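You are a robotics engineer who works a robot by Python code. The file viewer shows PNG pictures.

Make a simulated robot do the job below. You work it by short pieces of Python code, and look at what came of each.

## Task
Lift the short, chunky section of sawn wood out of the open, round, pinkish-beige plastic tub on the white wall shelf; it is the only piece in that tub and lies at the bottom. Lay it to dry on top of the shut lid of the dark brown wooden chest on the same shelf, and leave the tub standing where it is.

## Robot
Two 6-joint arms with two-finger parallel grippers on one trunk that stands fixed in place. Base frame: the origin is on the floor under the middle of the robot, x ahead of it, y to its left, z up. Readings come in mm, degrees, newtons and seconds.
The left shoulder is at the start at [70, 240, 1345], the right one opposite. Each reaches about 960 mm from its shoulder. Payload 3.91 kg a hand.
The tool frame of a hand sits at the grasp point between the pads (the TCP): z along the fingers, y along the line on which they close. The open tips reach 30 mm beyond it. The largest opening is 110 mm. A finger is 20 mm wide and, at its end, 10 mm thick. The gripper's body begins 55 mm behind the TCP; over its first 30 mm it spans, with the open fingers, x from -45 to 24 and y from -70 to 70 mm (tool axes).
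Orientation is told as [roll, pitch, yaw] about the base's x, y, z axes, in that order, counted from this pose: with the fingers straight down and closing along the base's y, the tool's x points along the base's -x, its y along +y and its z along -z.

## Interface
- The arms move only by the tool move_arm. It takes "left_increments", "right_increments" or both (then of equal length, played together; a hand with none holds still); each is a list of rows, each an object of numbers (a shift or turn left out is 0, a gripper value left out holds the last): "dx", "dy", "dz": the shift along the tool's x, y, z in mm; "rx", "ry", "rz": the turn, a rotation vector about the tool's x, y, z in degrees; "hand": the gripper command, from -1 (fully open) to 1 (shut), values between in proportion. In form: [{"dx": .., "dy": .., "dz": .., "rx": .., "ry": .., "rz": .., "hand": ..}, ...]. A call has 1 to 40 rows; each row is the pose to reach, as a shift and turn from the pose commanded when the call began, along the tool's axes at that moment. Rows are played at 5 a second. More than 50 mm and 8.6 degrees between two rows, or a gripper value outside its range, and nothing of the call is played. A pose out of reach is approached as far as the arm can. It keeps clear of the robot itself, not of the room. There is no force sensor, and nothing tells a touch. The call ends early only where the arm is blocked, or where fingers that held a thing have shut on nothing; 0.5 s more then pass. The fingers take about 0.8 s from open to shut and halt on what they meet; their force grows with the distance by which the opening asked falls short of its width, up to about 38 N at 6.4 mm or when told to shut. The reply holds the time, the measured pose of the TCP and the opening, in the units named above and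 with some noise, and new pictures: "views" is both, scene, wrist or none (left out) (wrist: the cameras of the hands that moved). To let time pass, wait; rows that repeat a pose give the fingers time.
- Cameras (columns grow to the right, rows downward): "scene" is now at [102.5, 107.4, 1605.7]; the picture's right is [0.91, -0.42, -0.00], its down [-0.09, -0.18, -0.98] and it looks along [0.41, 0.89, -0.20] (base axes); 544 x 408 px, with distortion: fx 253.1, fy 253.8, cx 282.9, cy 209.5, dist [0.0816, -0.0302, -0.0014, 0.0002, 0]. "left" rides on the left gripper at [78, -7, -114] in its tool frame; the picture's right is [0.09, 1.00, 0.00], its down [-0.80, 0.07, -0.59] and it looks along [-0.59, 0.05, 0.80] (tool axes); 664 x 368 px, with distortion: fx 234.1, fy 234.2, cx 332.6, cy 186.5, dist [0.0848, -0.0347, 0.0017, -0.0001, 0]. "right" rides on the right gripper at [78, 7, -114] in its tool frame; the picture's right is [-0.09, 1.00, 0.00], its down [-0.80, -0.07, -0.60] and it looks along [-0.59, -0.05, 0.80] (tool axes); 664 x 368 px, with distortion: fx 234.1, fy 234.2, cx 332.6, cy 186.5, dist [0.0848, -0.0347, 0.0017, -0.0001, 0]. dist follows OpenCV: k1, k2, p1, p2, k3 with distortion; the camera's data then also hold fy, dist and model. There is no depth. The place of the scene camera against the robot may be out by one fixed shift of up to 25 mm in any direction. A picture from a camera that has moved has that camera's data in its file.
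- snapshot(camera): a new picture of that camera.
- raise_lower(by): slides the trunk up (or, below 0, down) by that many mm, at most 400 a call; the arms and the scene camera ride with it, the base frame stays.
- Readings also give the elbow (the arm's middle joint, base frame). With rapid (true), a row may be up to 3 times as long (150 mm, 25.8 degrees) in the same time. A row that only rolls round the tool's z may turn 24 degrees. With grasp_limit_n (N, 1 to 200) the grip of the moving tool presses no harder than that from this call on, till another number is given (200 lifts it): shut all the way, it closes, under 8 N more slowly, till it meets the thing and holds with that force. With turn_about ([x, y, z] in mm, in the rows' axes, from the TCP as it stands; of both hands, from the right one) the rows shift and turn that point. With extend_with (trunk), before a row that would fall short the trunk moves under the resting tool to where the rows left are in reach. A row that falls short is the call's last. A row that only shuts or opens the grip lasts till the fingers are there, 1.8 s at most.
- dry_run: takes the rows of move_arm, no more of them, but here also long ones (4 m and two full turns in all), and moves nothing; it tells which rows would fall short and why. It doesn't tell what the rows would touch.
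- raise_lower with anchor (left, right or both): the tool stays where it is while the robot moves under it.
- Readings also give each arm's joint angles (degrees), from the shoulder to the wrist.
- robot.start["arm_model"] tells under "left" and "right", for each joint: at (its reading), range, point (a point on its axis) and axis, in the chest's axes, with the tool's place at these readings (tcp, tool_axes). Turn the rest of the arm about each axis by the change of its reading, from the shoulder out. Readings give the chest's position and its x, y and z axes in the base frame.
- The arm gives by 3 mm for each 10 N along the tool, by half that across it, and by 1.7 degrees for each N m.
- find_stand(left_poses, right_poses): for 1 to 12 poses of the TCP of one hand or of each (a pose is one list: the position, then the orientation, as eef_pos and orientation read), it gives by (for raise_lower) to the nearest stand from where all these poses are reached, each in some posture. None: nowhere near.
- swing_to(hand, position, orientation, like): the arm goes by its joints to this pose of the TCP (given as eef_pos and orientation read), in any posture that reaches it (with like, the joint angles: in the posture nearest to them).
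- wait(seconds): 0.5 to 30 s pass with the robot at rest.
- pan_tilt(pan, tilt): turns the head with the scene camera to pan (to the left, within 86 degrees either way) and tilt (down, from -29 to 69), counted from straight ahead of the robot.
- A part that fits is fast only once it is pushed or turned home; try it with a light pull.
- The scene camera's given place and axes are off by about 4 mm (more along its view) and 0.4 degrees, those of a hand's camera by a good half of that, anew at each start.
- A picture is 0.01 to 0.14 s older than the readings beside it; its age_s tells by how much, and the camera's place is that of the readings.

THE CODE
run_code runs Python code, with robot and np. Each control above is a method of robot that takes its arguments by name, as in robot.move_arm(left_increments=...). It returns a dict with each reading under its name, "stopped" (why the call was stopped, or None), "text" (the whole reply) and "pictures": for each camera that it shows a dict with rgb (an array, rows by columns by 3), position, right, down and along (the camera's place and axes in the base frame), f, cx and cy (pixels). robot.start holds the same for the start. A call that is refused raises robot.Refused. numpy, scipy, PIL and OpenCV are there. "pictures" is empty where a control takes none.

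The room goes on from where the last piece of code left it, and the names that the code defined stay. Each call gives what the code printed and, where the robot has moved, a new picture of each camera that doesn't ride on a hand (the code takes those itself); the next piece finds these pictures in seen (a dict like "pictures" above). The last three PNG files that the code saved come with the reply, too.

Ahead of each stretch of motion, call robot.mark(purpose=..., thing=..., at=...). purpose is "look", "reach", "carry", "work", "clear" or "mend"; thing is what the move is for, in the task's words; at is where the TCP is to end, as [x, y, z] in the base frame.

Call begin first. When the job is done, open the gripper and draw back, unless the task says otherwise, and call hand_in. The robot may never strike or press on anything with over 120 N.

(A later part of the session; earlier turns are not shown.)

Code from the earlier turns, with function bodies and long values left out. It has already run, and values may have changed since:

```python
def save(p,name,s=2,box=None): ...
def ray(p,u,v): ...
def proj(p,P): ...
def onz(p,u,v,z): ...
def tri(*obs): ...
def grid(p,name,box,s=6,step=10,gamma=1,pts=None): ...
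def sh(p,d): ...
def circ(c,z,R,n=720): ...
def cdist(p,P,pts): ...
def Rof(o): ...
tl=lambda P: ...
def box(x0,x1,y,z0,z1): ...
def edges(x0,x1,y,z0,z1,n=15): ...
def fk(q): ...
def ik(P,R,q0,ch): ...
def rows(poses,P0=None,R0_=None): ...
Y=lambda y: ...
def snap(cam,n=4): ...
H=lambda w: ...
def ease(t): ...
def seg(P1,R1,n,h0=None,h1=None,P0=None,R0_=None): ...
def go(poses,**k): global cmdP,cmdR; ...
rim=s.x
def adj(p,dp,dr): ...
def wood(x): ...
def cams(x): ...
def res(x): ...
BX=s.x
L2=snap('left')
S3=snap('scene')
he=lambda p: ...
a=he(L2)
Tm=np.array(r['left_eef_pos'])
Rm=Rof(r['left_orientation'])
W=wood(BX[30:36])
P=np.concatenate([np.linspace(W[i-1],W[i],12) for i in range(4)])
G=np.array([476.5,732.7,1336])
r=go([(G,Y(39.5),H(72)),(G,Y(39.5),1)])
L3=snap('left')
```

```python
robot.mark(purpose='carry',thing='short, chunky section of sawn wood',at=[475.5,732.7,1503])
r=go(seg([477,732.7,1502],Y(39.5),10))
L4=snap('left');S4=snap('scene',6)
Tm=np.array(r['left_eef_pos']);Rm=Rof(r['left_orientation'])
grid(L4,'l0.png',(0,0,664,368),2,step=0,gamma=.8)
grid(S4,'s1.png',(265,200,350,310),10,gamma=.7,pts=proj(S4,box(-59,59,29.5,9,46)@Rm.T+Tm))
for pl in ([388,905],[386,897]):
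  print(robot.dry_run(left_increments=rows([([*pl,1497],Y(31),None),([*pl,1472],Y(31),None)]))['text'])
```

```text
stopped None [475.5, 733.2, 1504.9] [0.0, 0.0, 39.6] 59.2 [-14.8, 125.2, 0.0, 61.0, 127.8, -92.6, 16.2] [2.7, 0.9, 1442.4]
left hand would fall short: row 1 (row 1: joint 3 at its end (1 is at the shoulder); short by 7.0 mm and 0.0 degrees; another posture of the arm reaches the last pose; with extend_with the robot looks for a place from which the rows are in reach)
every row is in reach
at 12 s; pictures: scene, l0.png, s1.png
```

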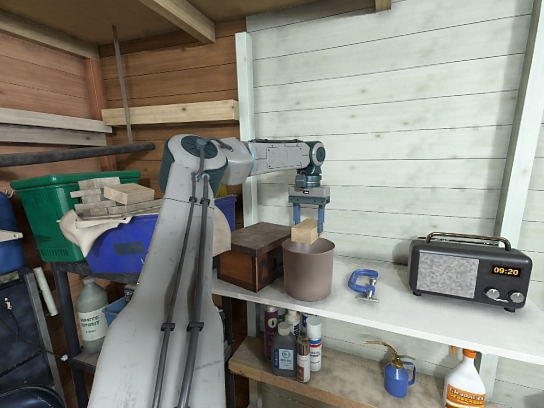

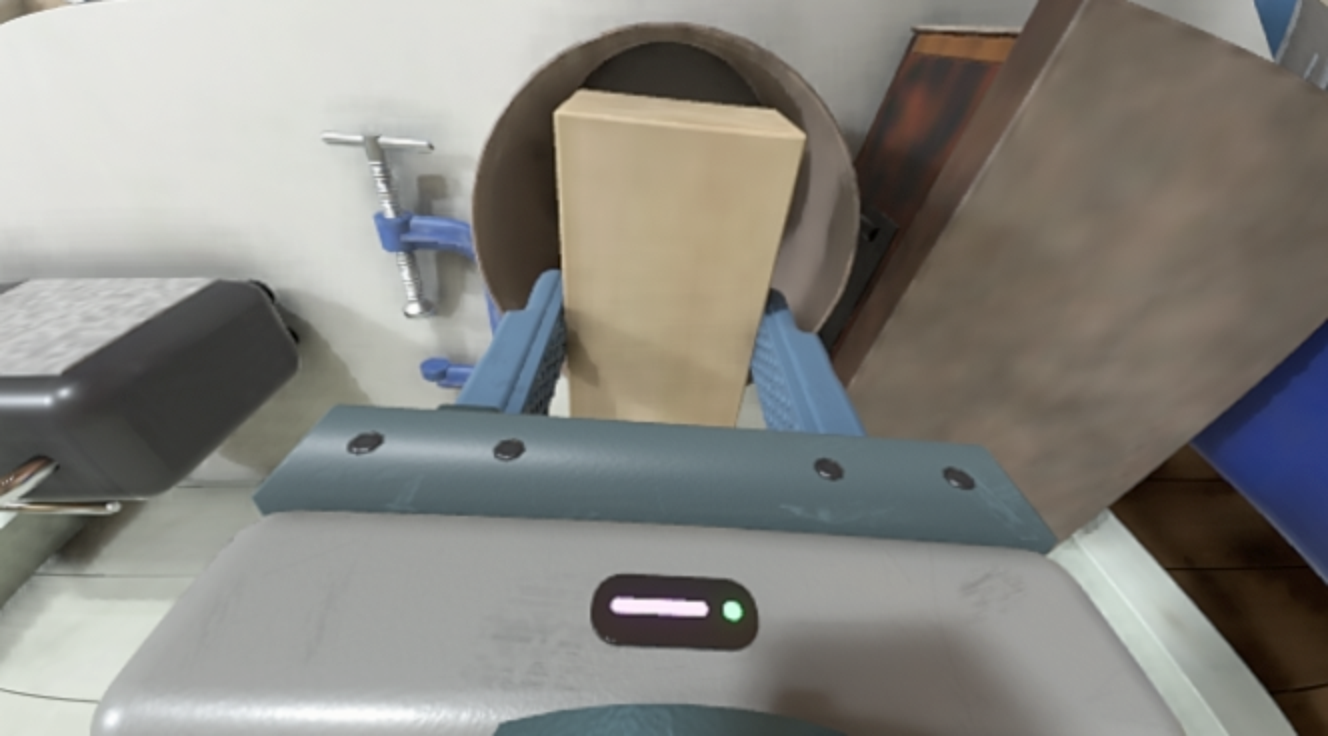

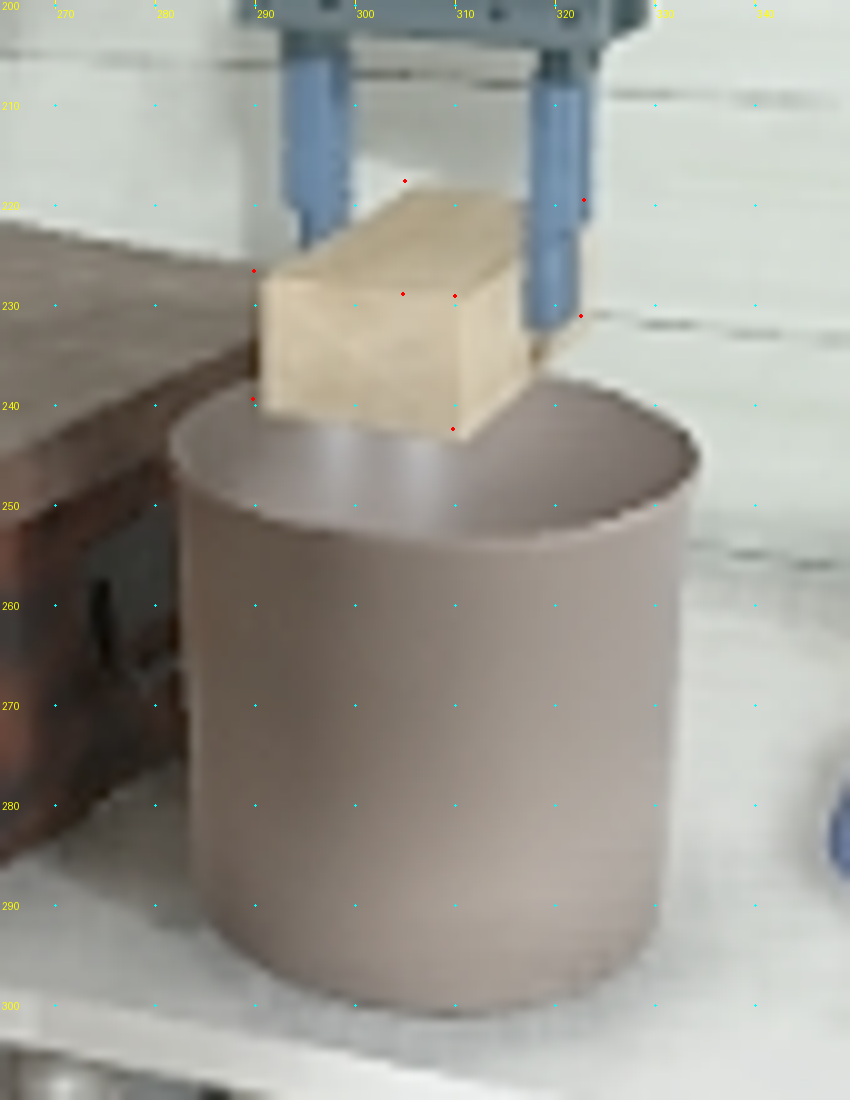

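```python
a=he(L4)
for z in (7,9,11):
    q=[Rm.T@(onz(a,*p,Tm[2]-z)-Tm) for p in((277.3,55.5),(402.5,67))];print('top',q,np.linalg.norm(q[0]-q[1]))
for z in (44,46,48,50):
    q=[Rm.T@(onz(a,*p,Tm[2]-z)-Tm) for p in((290.3,44.3),(388.5,54.3))];print('bot',q,np.linalg.norm(q[0]-q[1]))
a0,a1,s0,s1=cams(BX)
print('B',tri((s0,301.3,202.2),(s1,301.3,228.3),(a0,619,194)))
print('A',tri((s0,254.5,215.8),(s1,255.6,249)))
for z in (1425,1429,1433):
    print(z,[onz(a0,*q,z)[:2]@[-.515,.857] for q in((619,194),(651,10))],[onz(a,*q,z)[:2]@[-.515,.857] for q in((542,1),(425,193))],[onz(s1,*q,z)[:2]@[-.515,.857] for q in((255.6,249),(301.3,228.3))])
lid=np.array([onz(s1,*q,1429) for q in((255.6,249),(301.3,228.3),(261.7,221.3))]);lid=np.r_[lid,[lid[0]+lid[2]-lid[1]]];print(lid,lid.mean(0))
P=np.concatenate([np.linspace(lid[i-1],lid[i],20) for i in range(4)])
grid(L4,'l0.png',(380,0,664,300),4,gamma=.8,pts=proj(a,P))
grid(L4,'l1.png',(265,30,415,90),9)
print(robot.dry_run(left_increments=rows([([393,888,1495],Y(31),None),([393,888,1470],Y(31),None),([388,884,1510],Y(31),None),([390,800,1550],Y(31),None)]))['text'])
```

```text
top [array([ 60.15, -29.82,   7.  ]), array([60.49, 26.68,  7.  ])] 56.50032076214912
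top [array([ 59.84, -30.2 ,   9.  ]), array([60.19, 27.24,  9.  ])] 57.44201248364842
top [array([ 59.54, -30.59,  11.  ]), array([59.89, 27.79, 11.  ])] 58.383704205147716
bot [array([ 60.72, -29.29,  44.  ]), array([60.72, 27.16, 44.  ])] 56.45322062736463
bot [array([ 60.49, -29.58,  46.  ]), array([60.5 , 27.59, 46.  ])] 57.17238143898704
bot [array([ 60.27, -29.87,  48.  ]), array([60.27, 28.02, 48.  ])] 57.891542250609376
bot [array([ 60.04, -30.16,  50.  ]), array([60.05, 28.46, 50.  ])] 58.610703062231835
B (array([ 543.66,  896.85, 1429.  ]), [np.float64(0.3452800467774933), np.float64(0.7317067366132455), np.float64(0.46442990179490756)])
A (array([ 323.95,  768.6 , 1427.97]), [np.float64(0.3073636630491272), np.float64(0.3073636630491758)])
1425 [np.float64(493.00931329206725), np.float64(492.5552615248291)] [np.float64(491.7912334263003), np.float64(492.8214846483119)] [np.float64(496.89873221777094), np.float64(495.34560388577194)]
1429 [np.float64(489.0741597433647), np.float64(488.62743503356916)] [np.float64(489.16421275423517), np.float64(490.17310027203257)] [np.float64(489.8119427373182), np.float64(488.282641048407)]
1433 [np.float64(485.13900619466216), np.float64(484.6996085423092)] [np.float64(486.53719208216995), np.float64(487.5247158957532)] [np.float64(482.72515325686527), np.float64(481.219678211042)]
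[[ 323.38  765.87 1429.  ]
 [ 544.57  897.01 1429.  ]
 [ 449.19 1060.73 1429.  ]
 [ 228.01  929.59 1429.  ]] [ 386.29  913.3  1429.  ]
every row is in reach
at 12 s; pictures: scene, l0.png, l1.png
```

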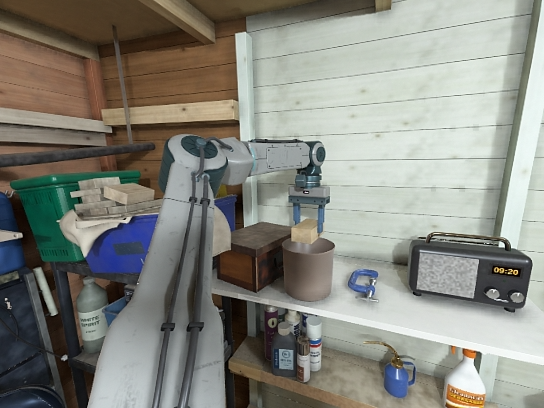

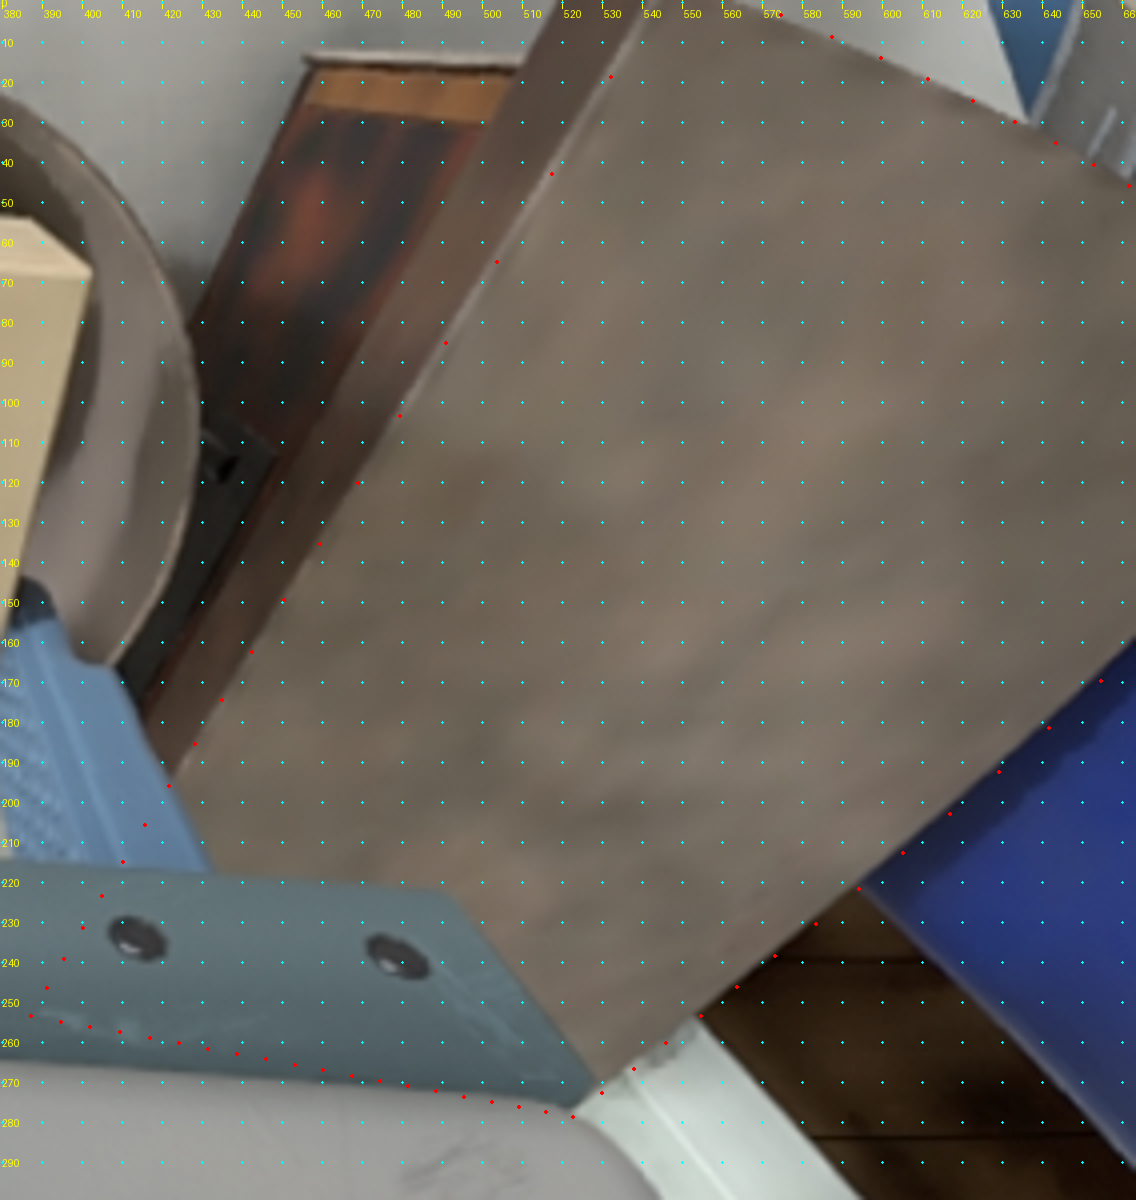

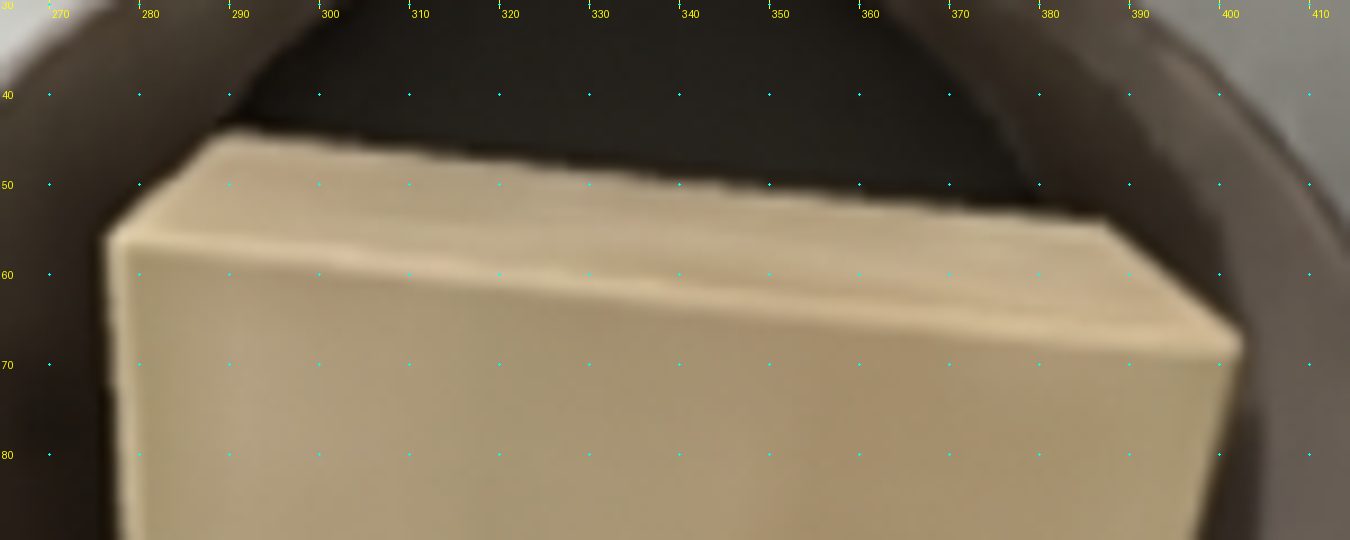

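```python
robot.mark(purpose='carry',thing='short, chunky section of sawn wood onto the lid of the wooden chest',at=[393,888,1476])
ps=seg([393,888,1502],Y(31),10)
zs=[1502,1502,1502,1502,1502,1501,1500,1497,1493,1487]
ps=[(np.r_[p[:2],z],R,None) for (p,R,_),z in zip(ps,zs)]+[(np.array([393,888,z]),Y(31),None) for z in (1481.5,1477.5,1475,1473.5)]
r=go(ps)
L5=snap('left');S5=snap('scene',6);print(L5['position'])
Tm=np.array(r['left_eef_pos']);Rm=Rof(r['left_orientation'])
grid(L5,'l0.png',(0,0,664,368),2,step=0,gamma=.8,pts=proj(he(L5),P))
grid(S5,'s1.png',(220,180,340,280),9,gamma=.7)
```

```text
stopped None [390.9, 888.5, 1479.1] [0.0, 0.0, 31.1] 59.2 [-28.7, 118.5, 0.0, 28.0, 128.9, -98.2, -20.6] [2.3, 0.6, 1442.5]
[ 329.3  842.3 1593. ]
at 15 s; pictures: scene, l0.png, s1.png
```

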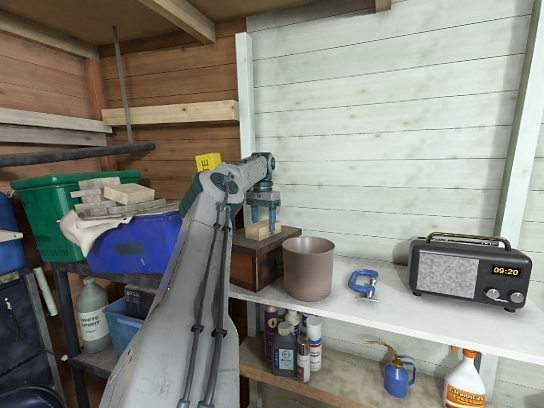

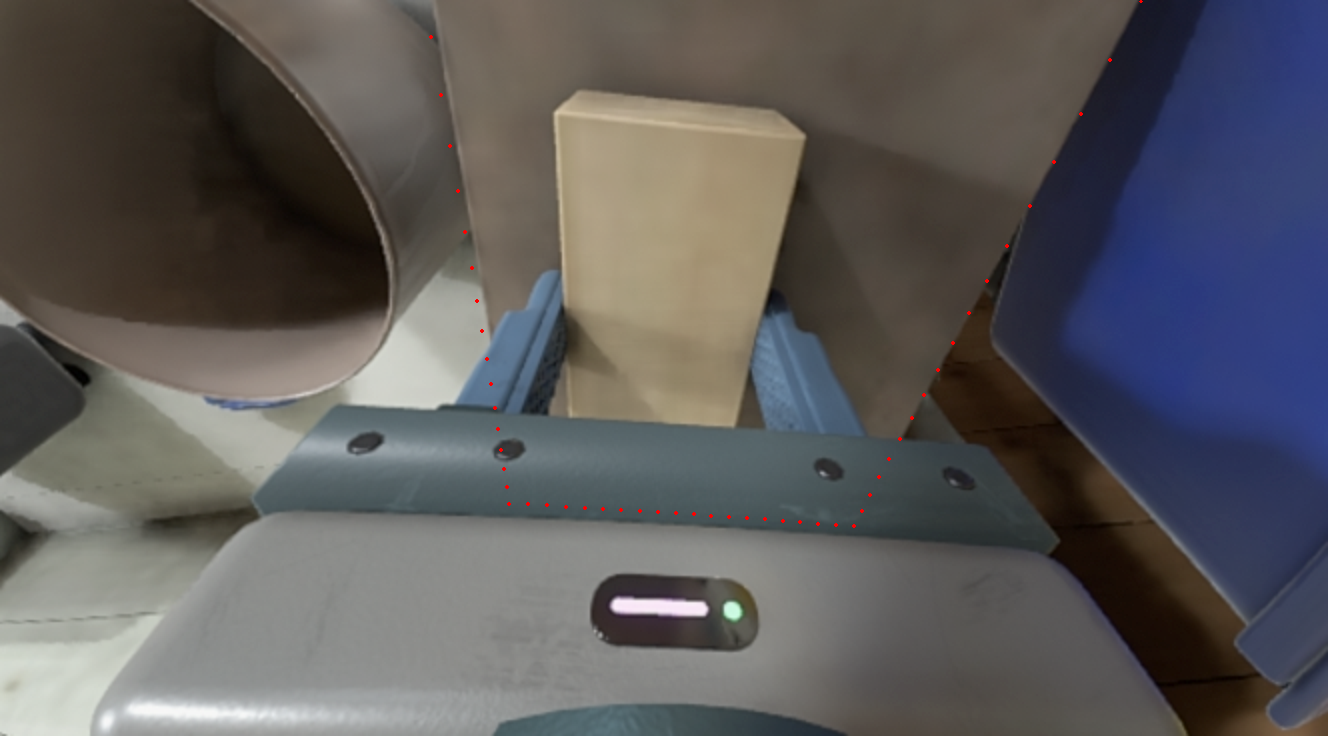

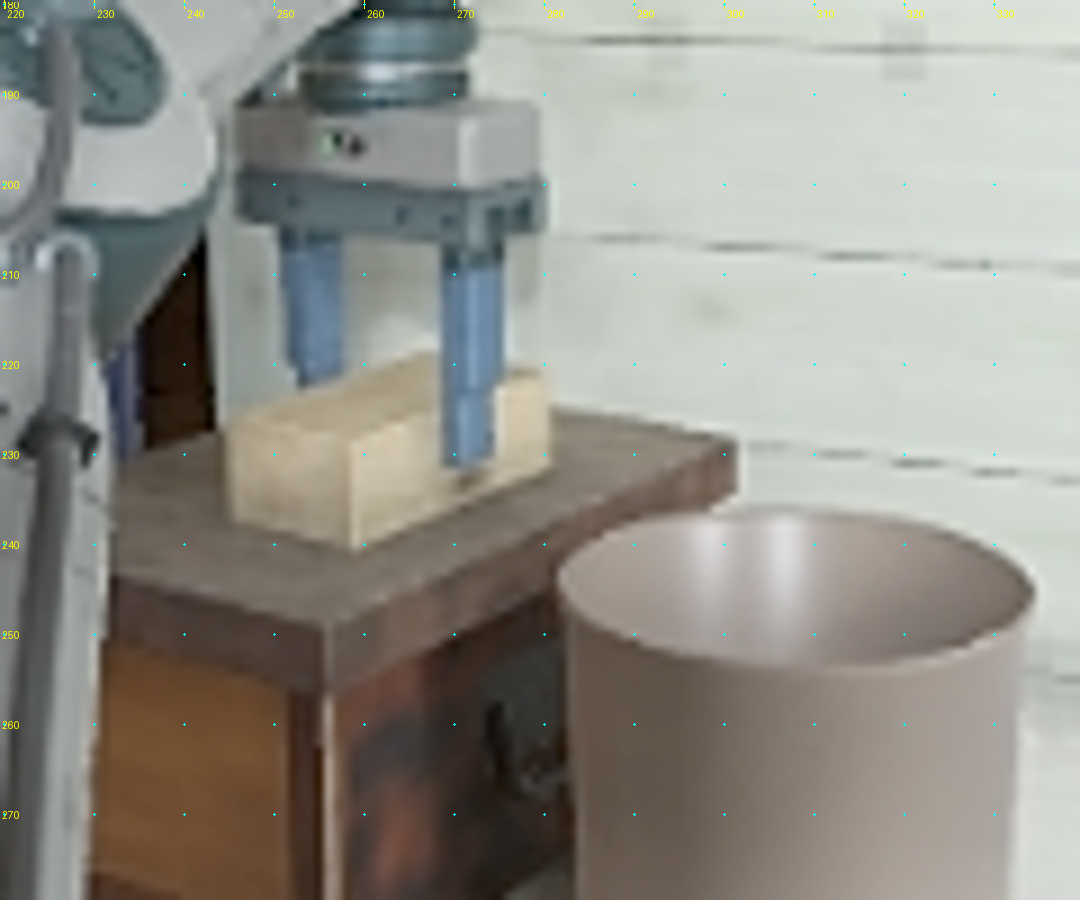

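```python
robot.mark(purpose='clear',thing='short, chunky section of sawn wood',at=[400,750,1560])
way=[[393,888,1473.5],[392.5,887.7,1480],[390,886,1495],[386,882,1513],[383,868,1530],[385,843,1543],[390,810,1552],[395,779,1557],[399,758,1559.5],[400,750,1560]]
ps=[(np.array(w),Y(31),H(90)) for w in way]
t=robot.dry_run(left_increments=rows(ps))['text'];print(t)
if 'every row' in t:
    r=go(ps)
    L6=snap('left');S6=snap('scene',6)
    grid(L6,'l0.png',(0,0,664,368),2,step=0,gamma=.8,pts=proj(he(L6),np.r_[P,circ(BX[24:26],BX[26],BX[27],40)]))
    grid(S6,'s1.png',(200,170,390,320),6,step=0,gamma=.7,pts=proj(S6,circ(rim[:2],rim[2],rim[3],40)))
```

```text
every row is in reach
stopped None [399.6, 749.2, 1562.2] [0.0, 0.1, 31.1] 90.3 [0.7, 121.1, 0.0, 62.4, 117.8, -104.3, 6.9] [2.3, 0.9, 1442.4]
at 18 s; pictures: scene, l0.png, s1.png
```

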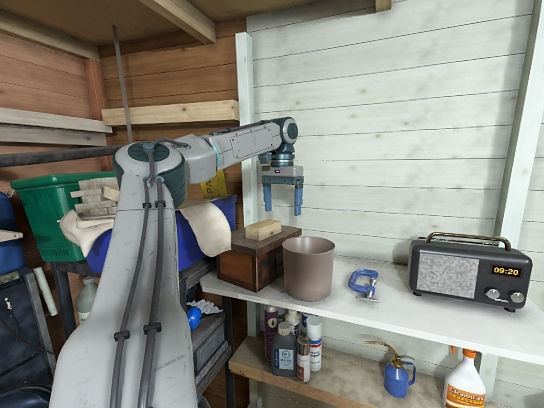

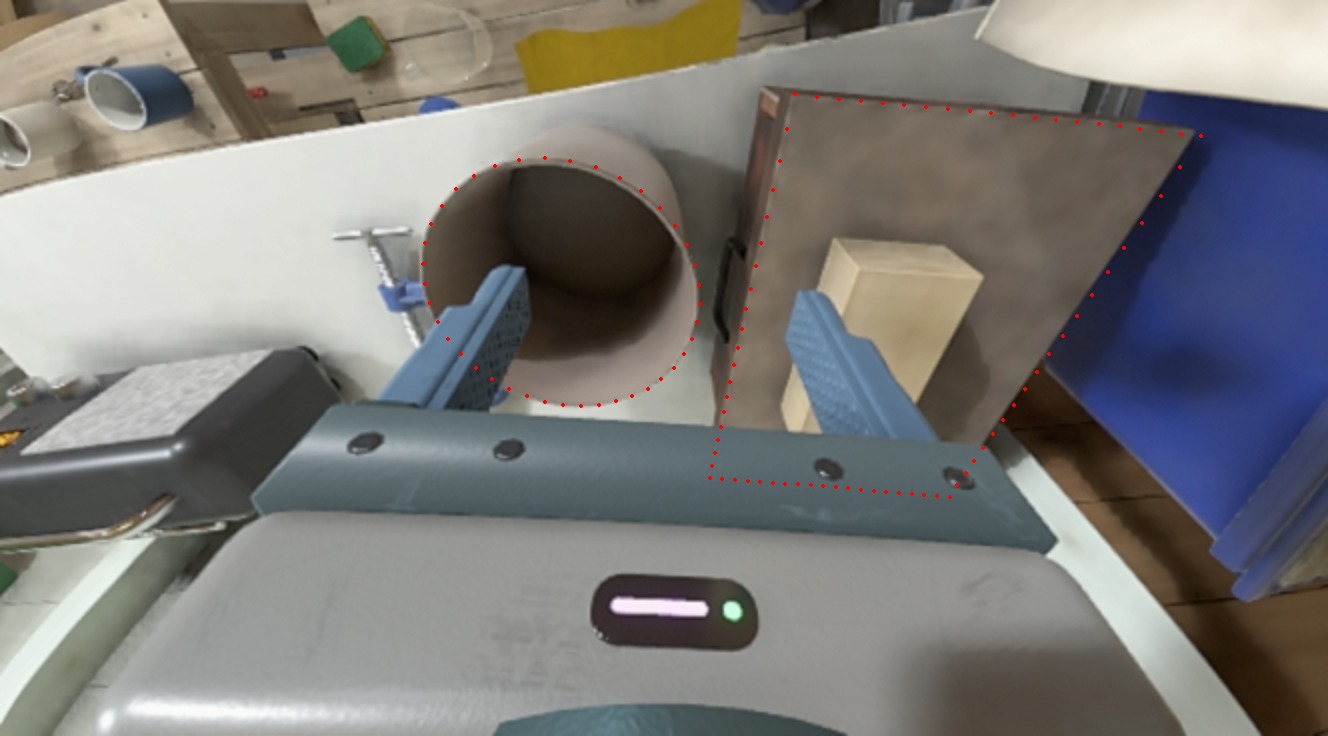

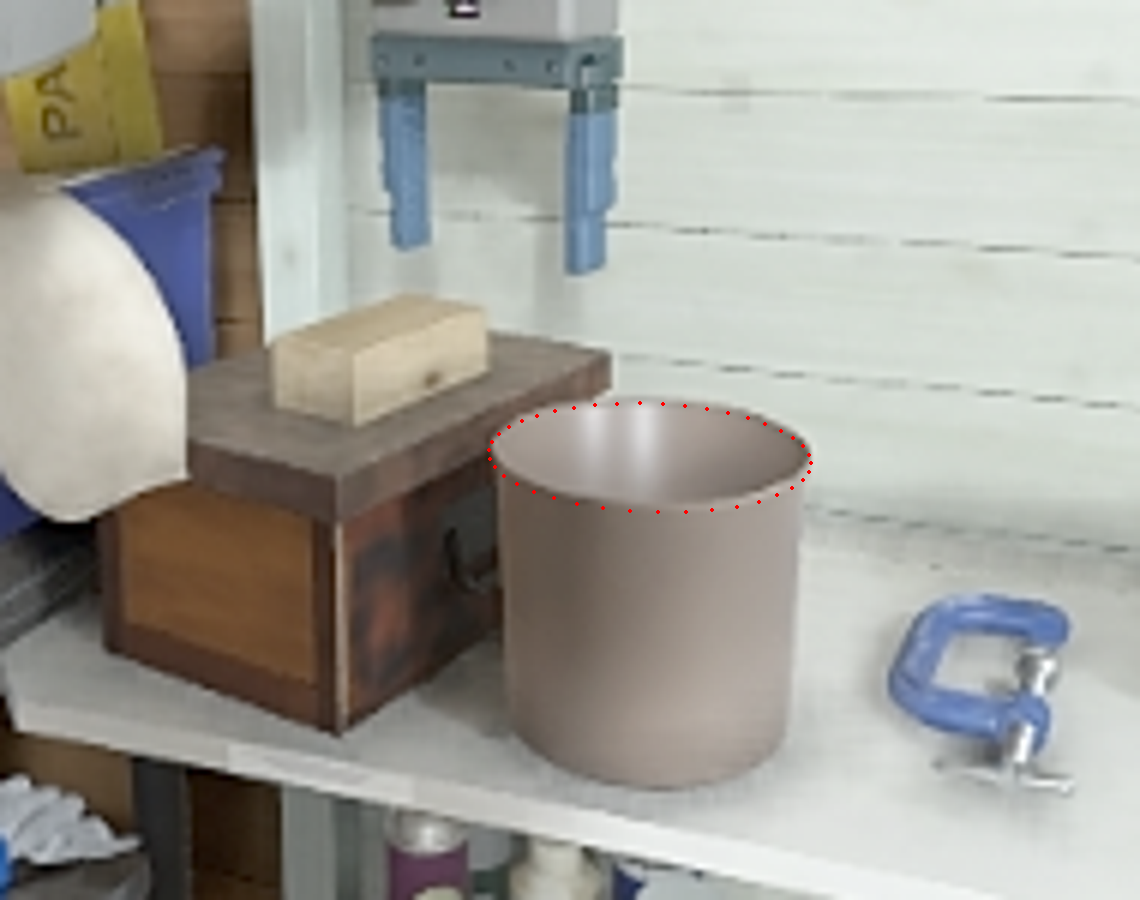

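Request:
hand_in()

```text
Handed in.
```

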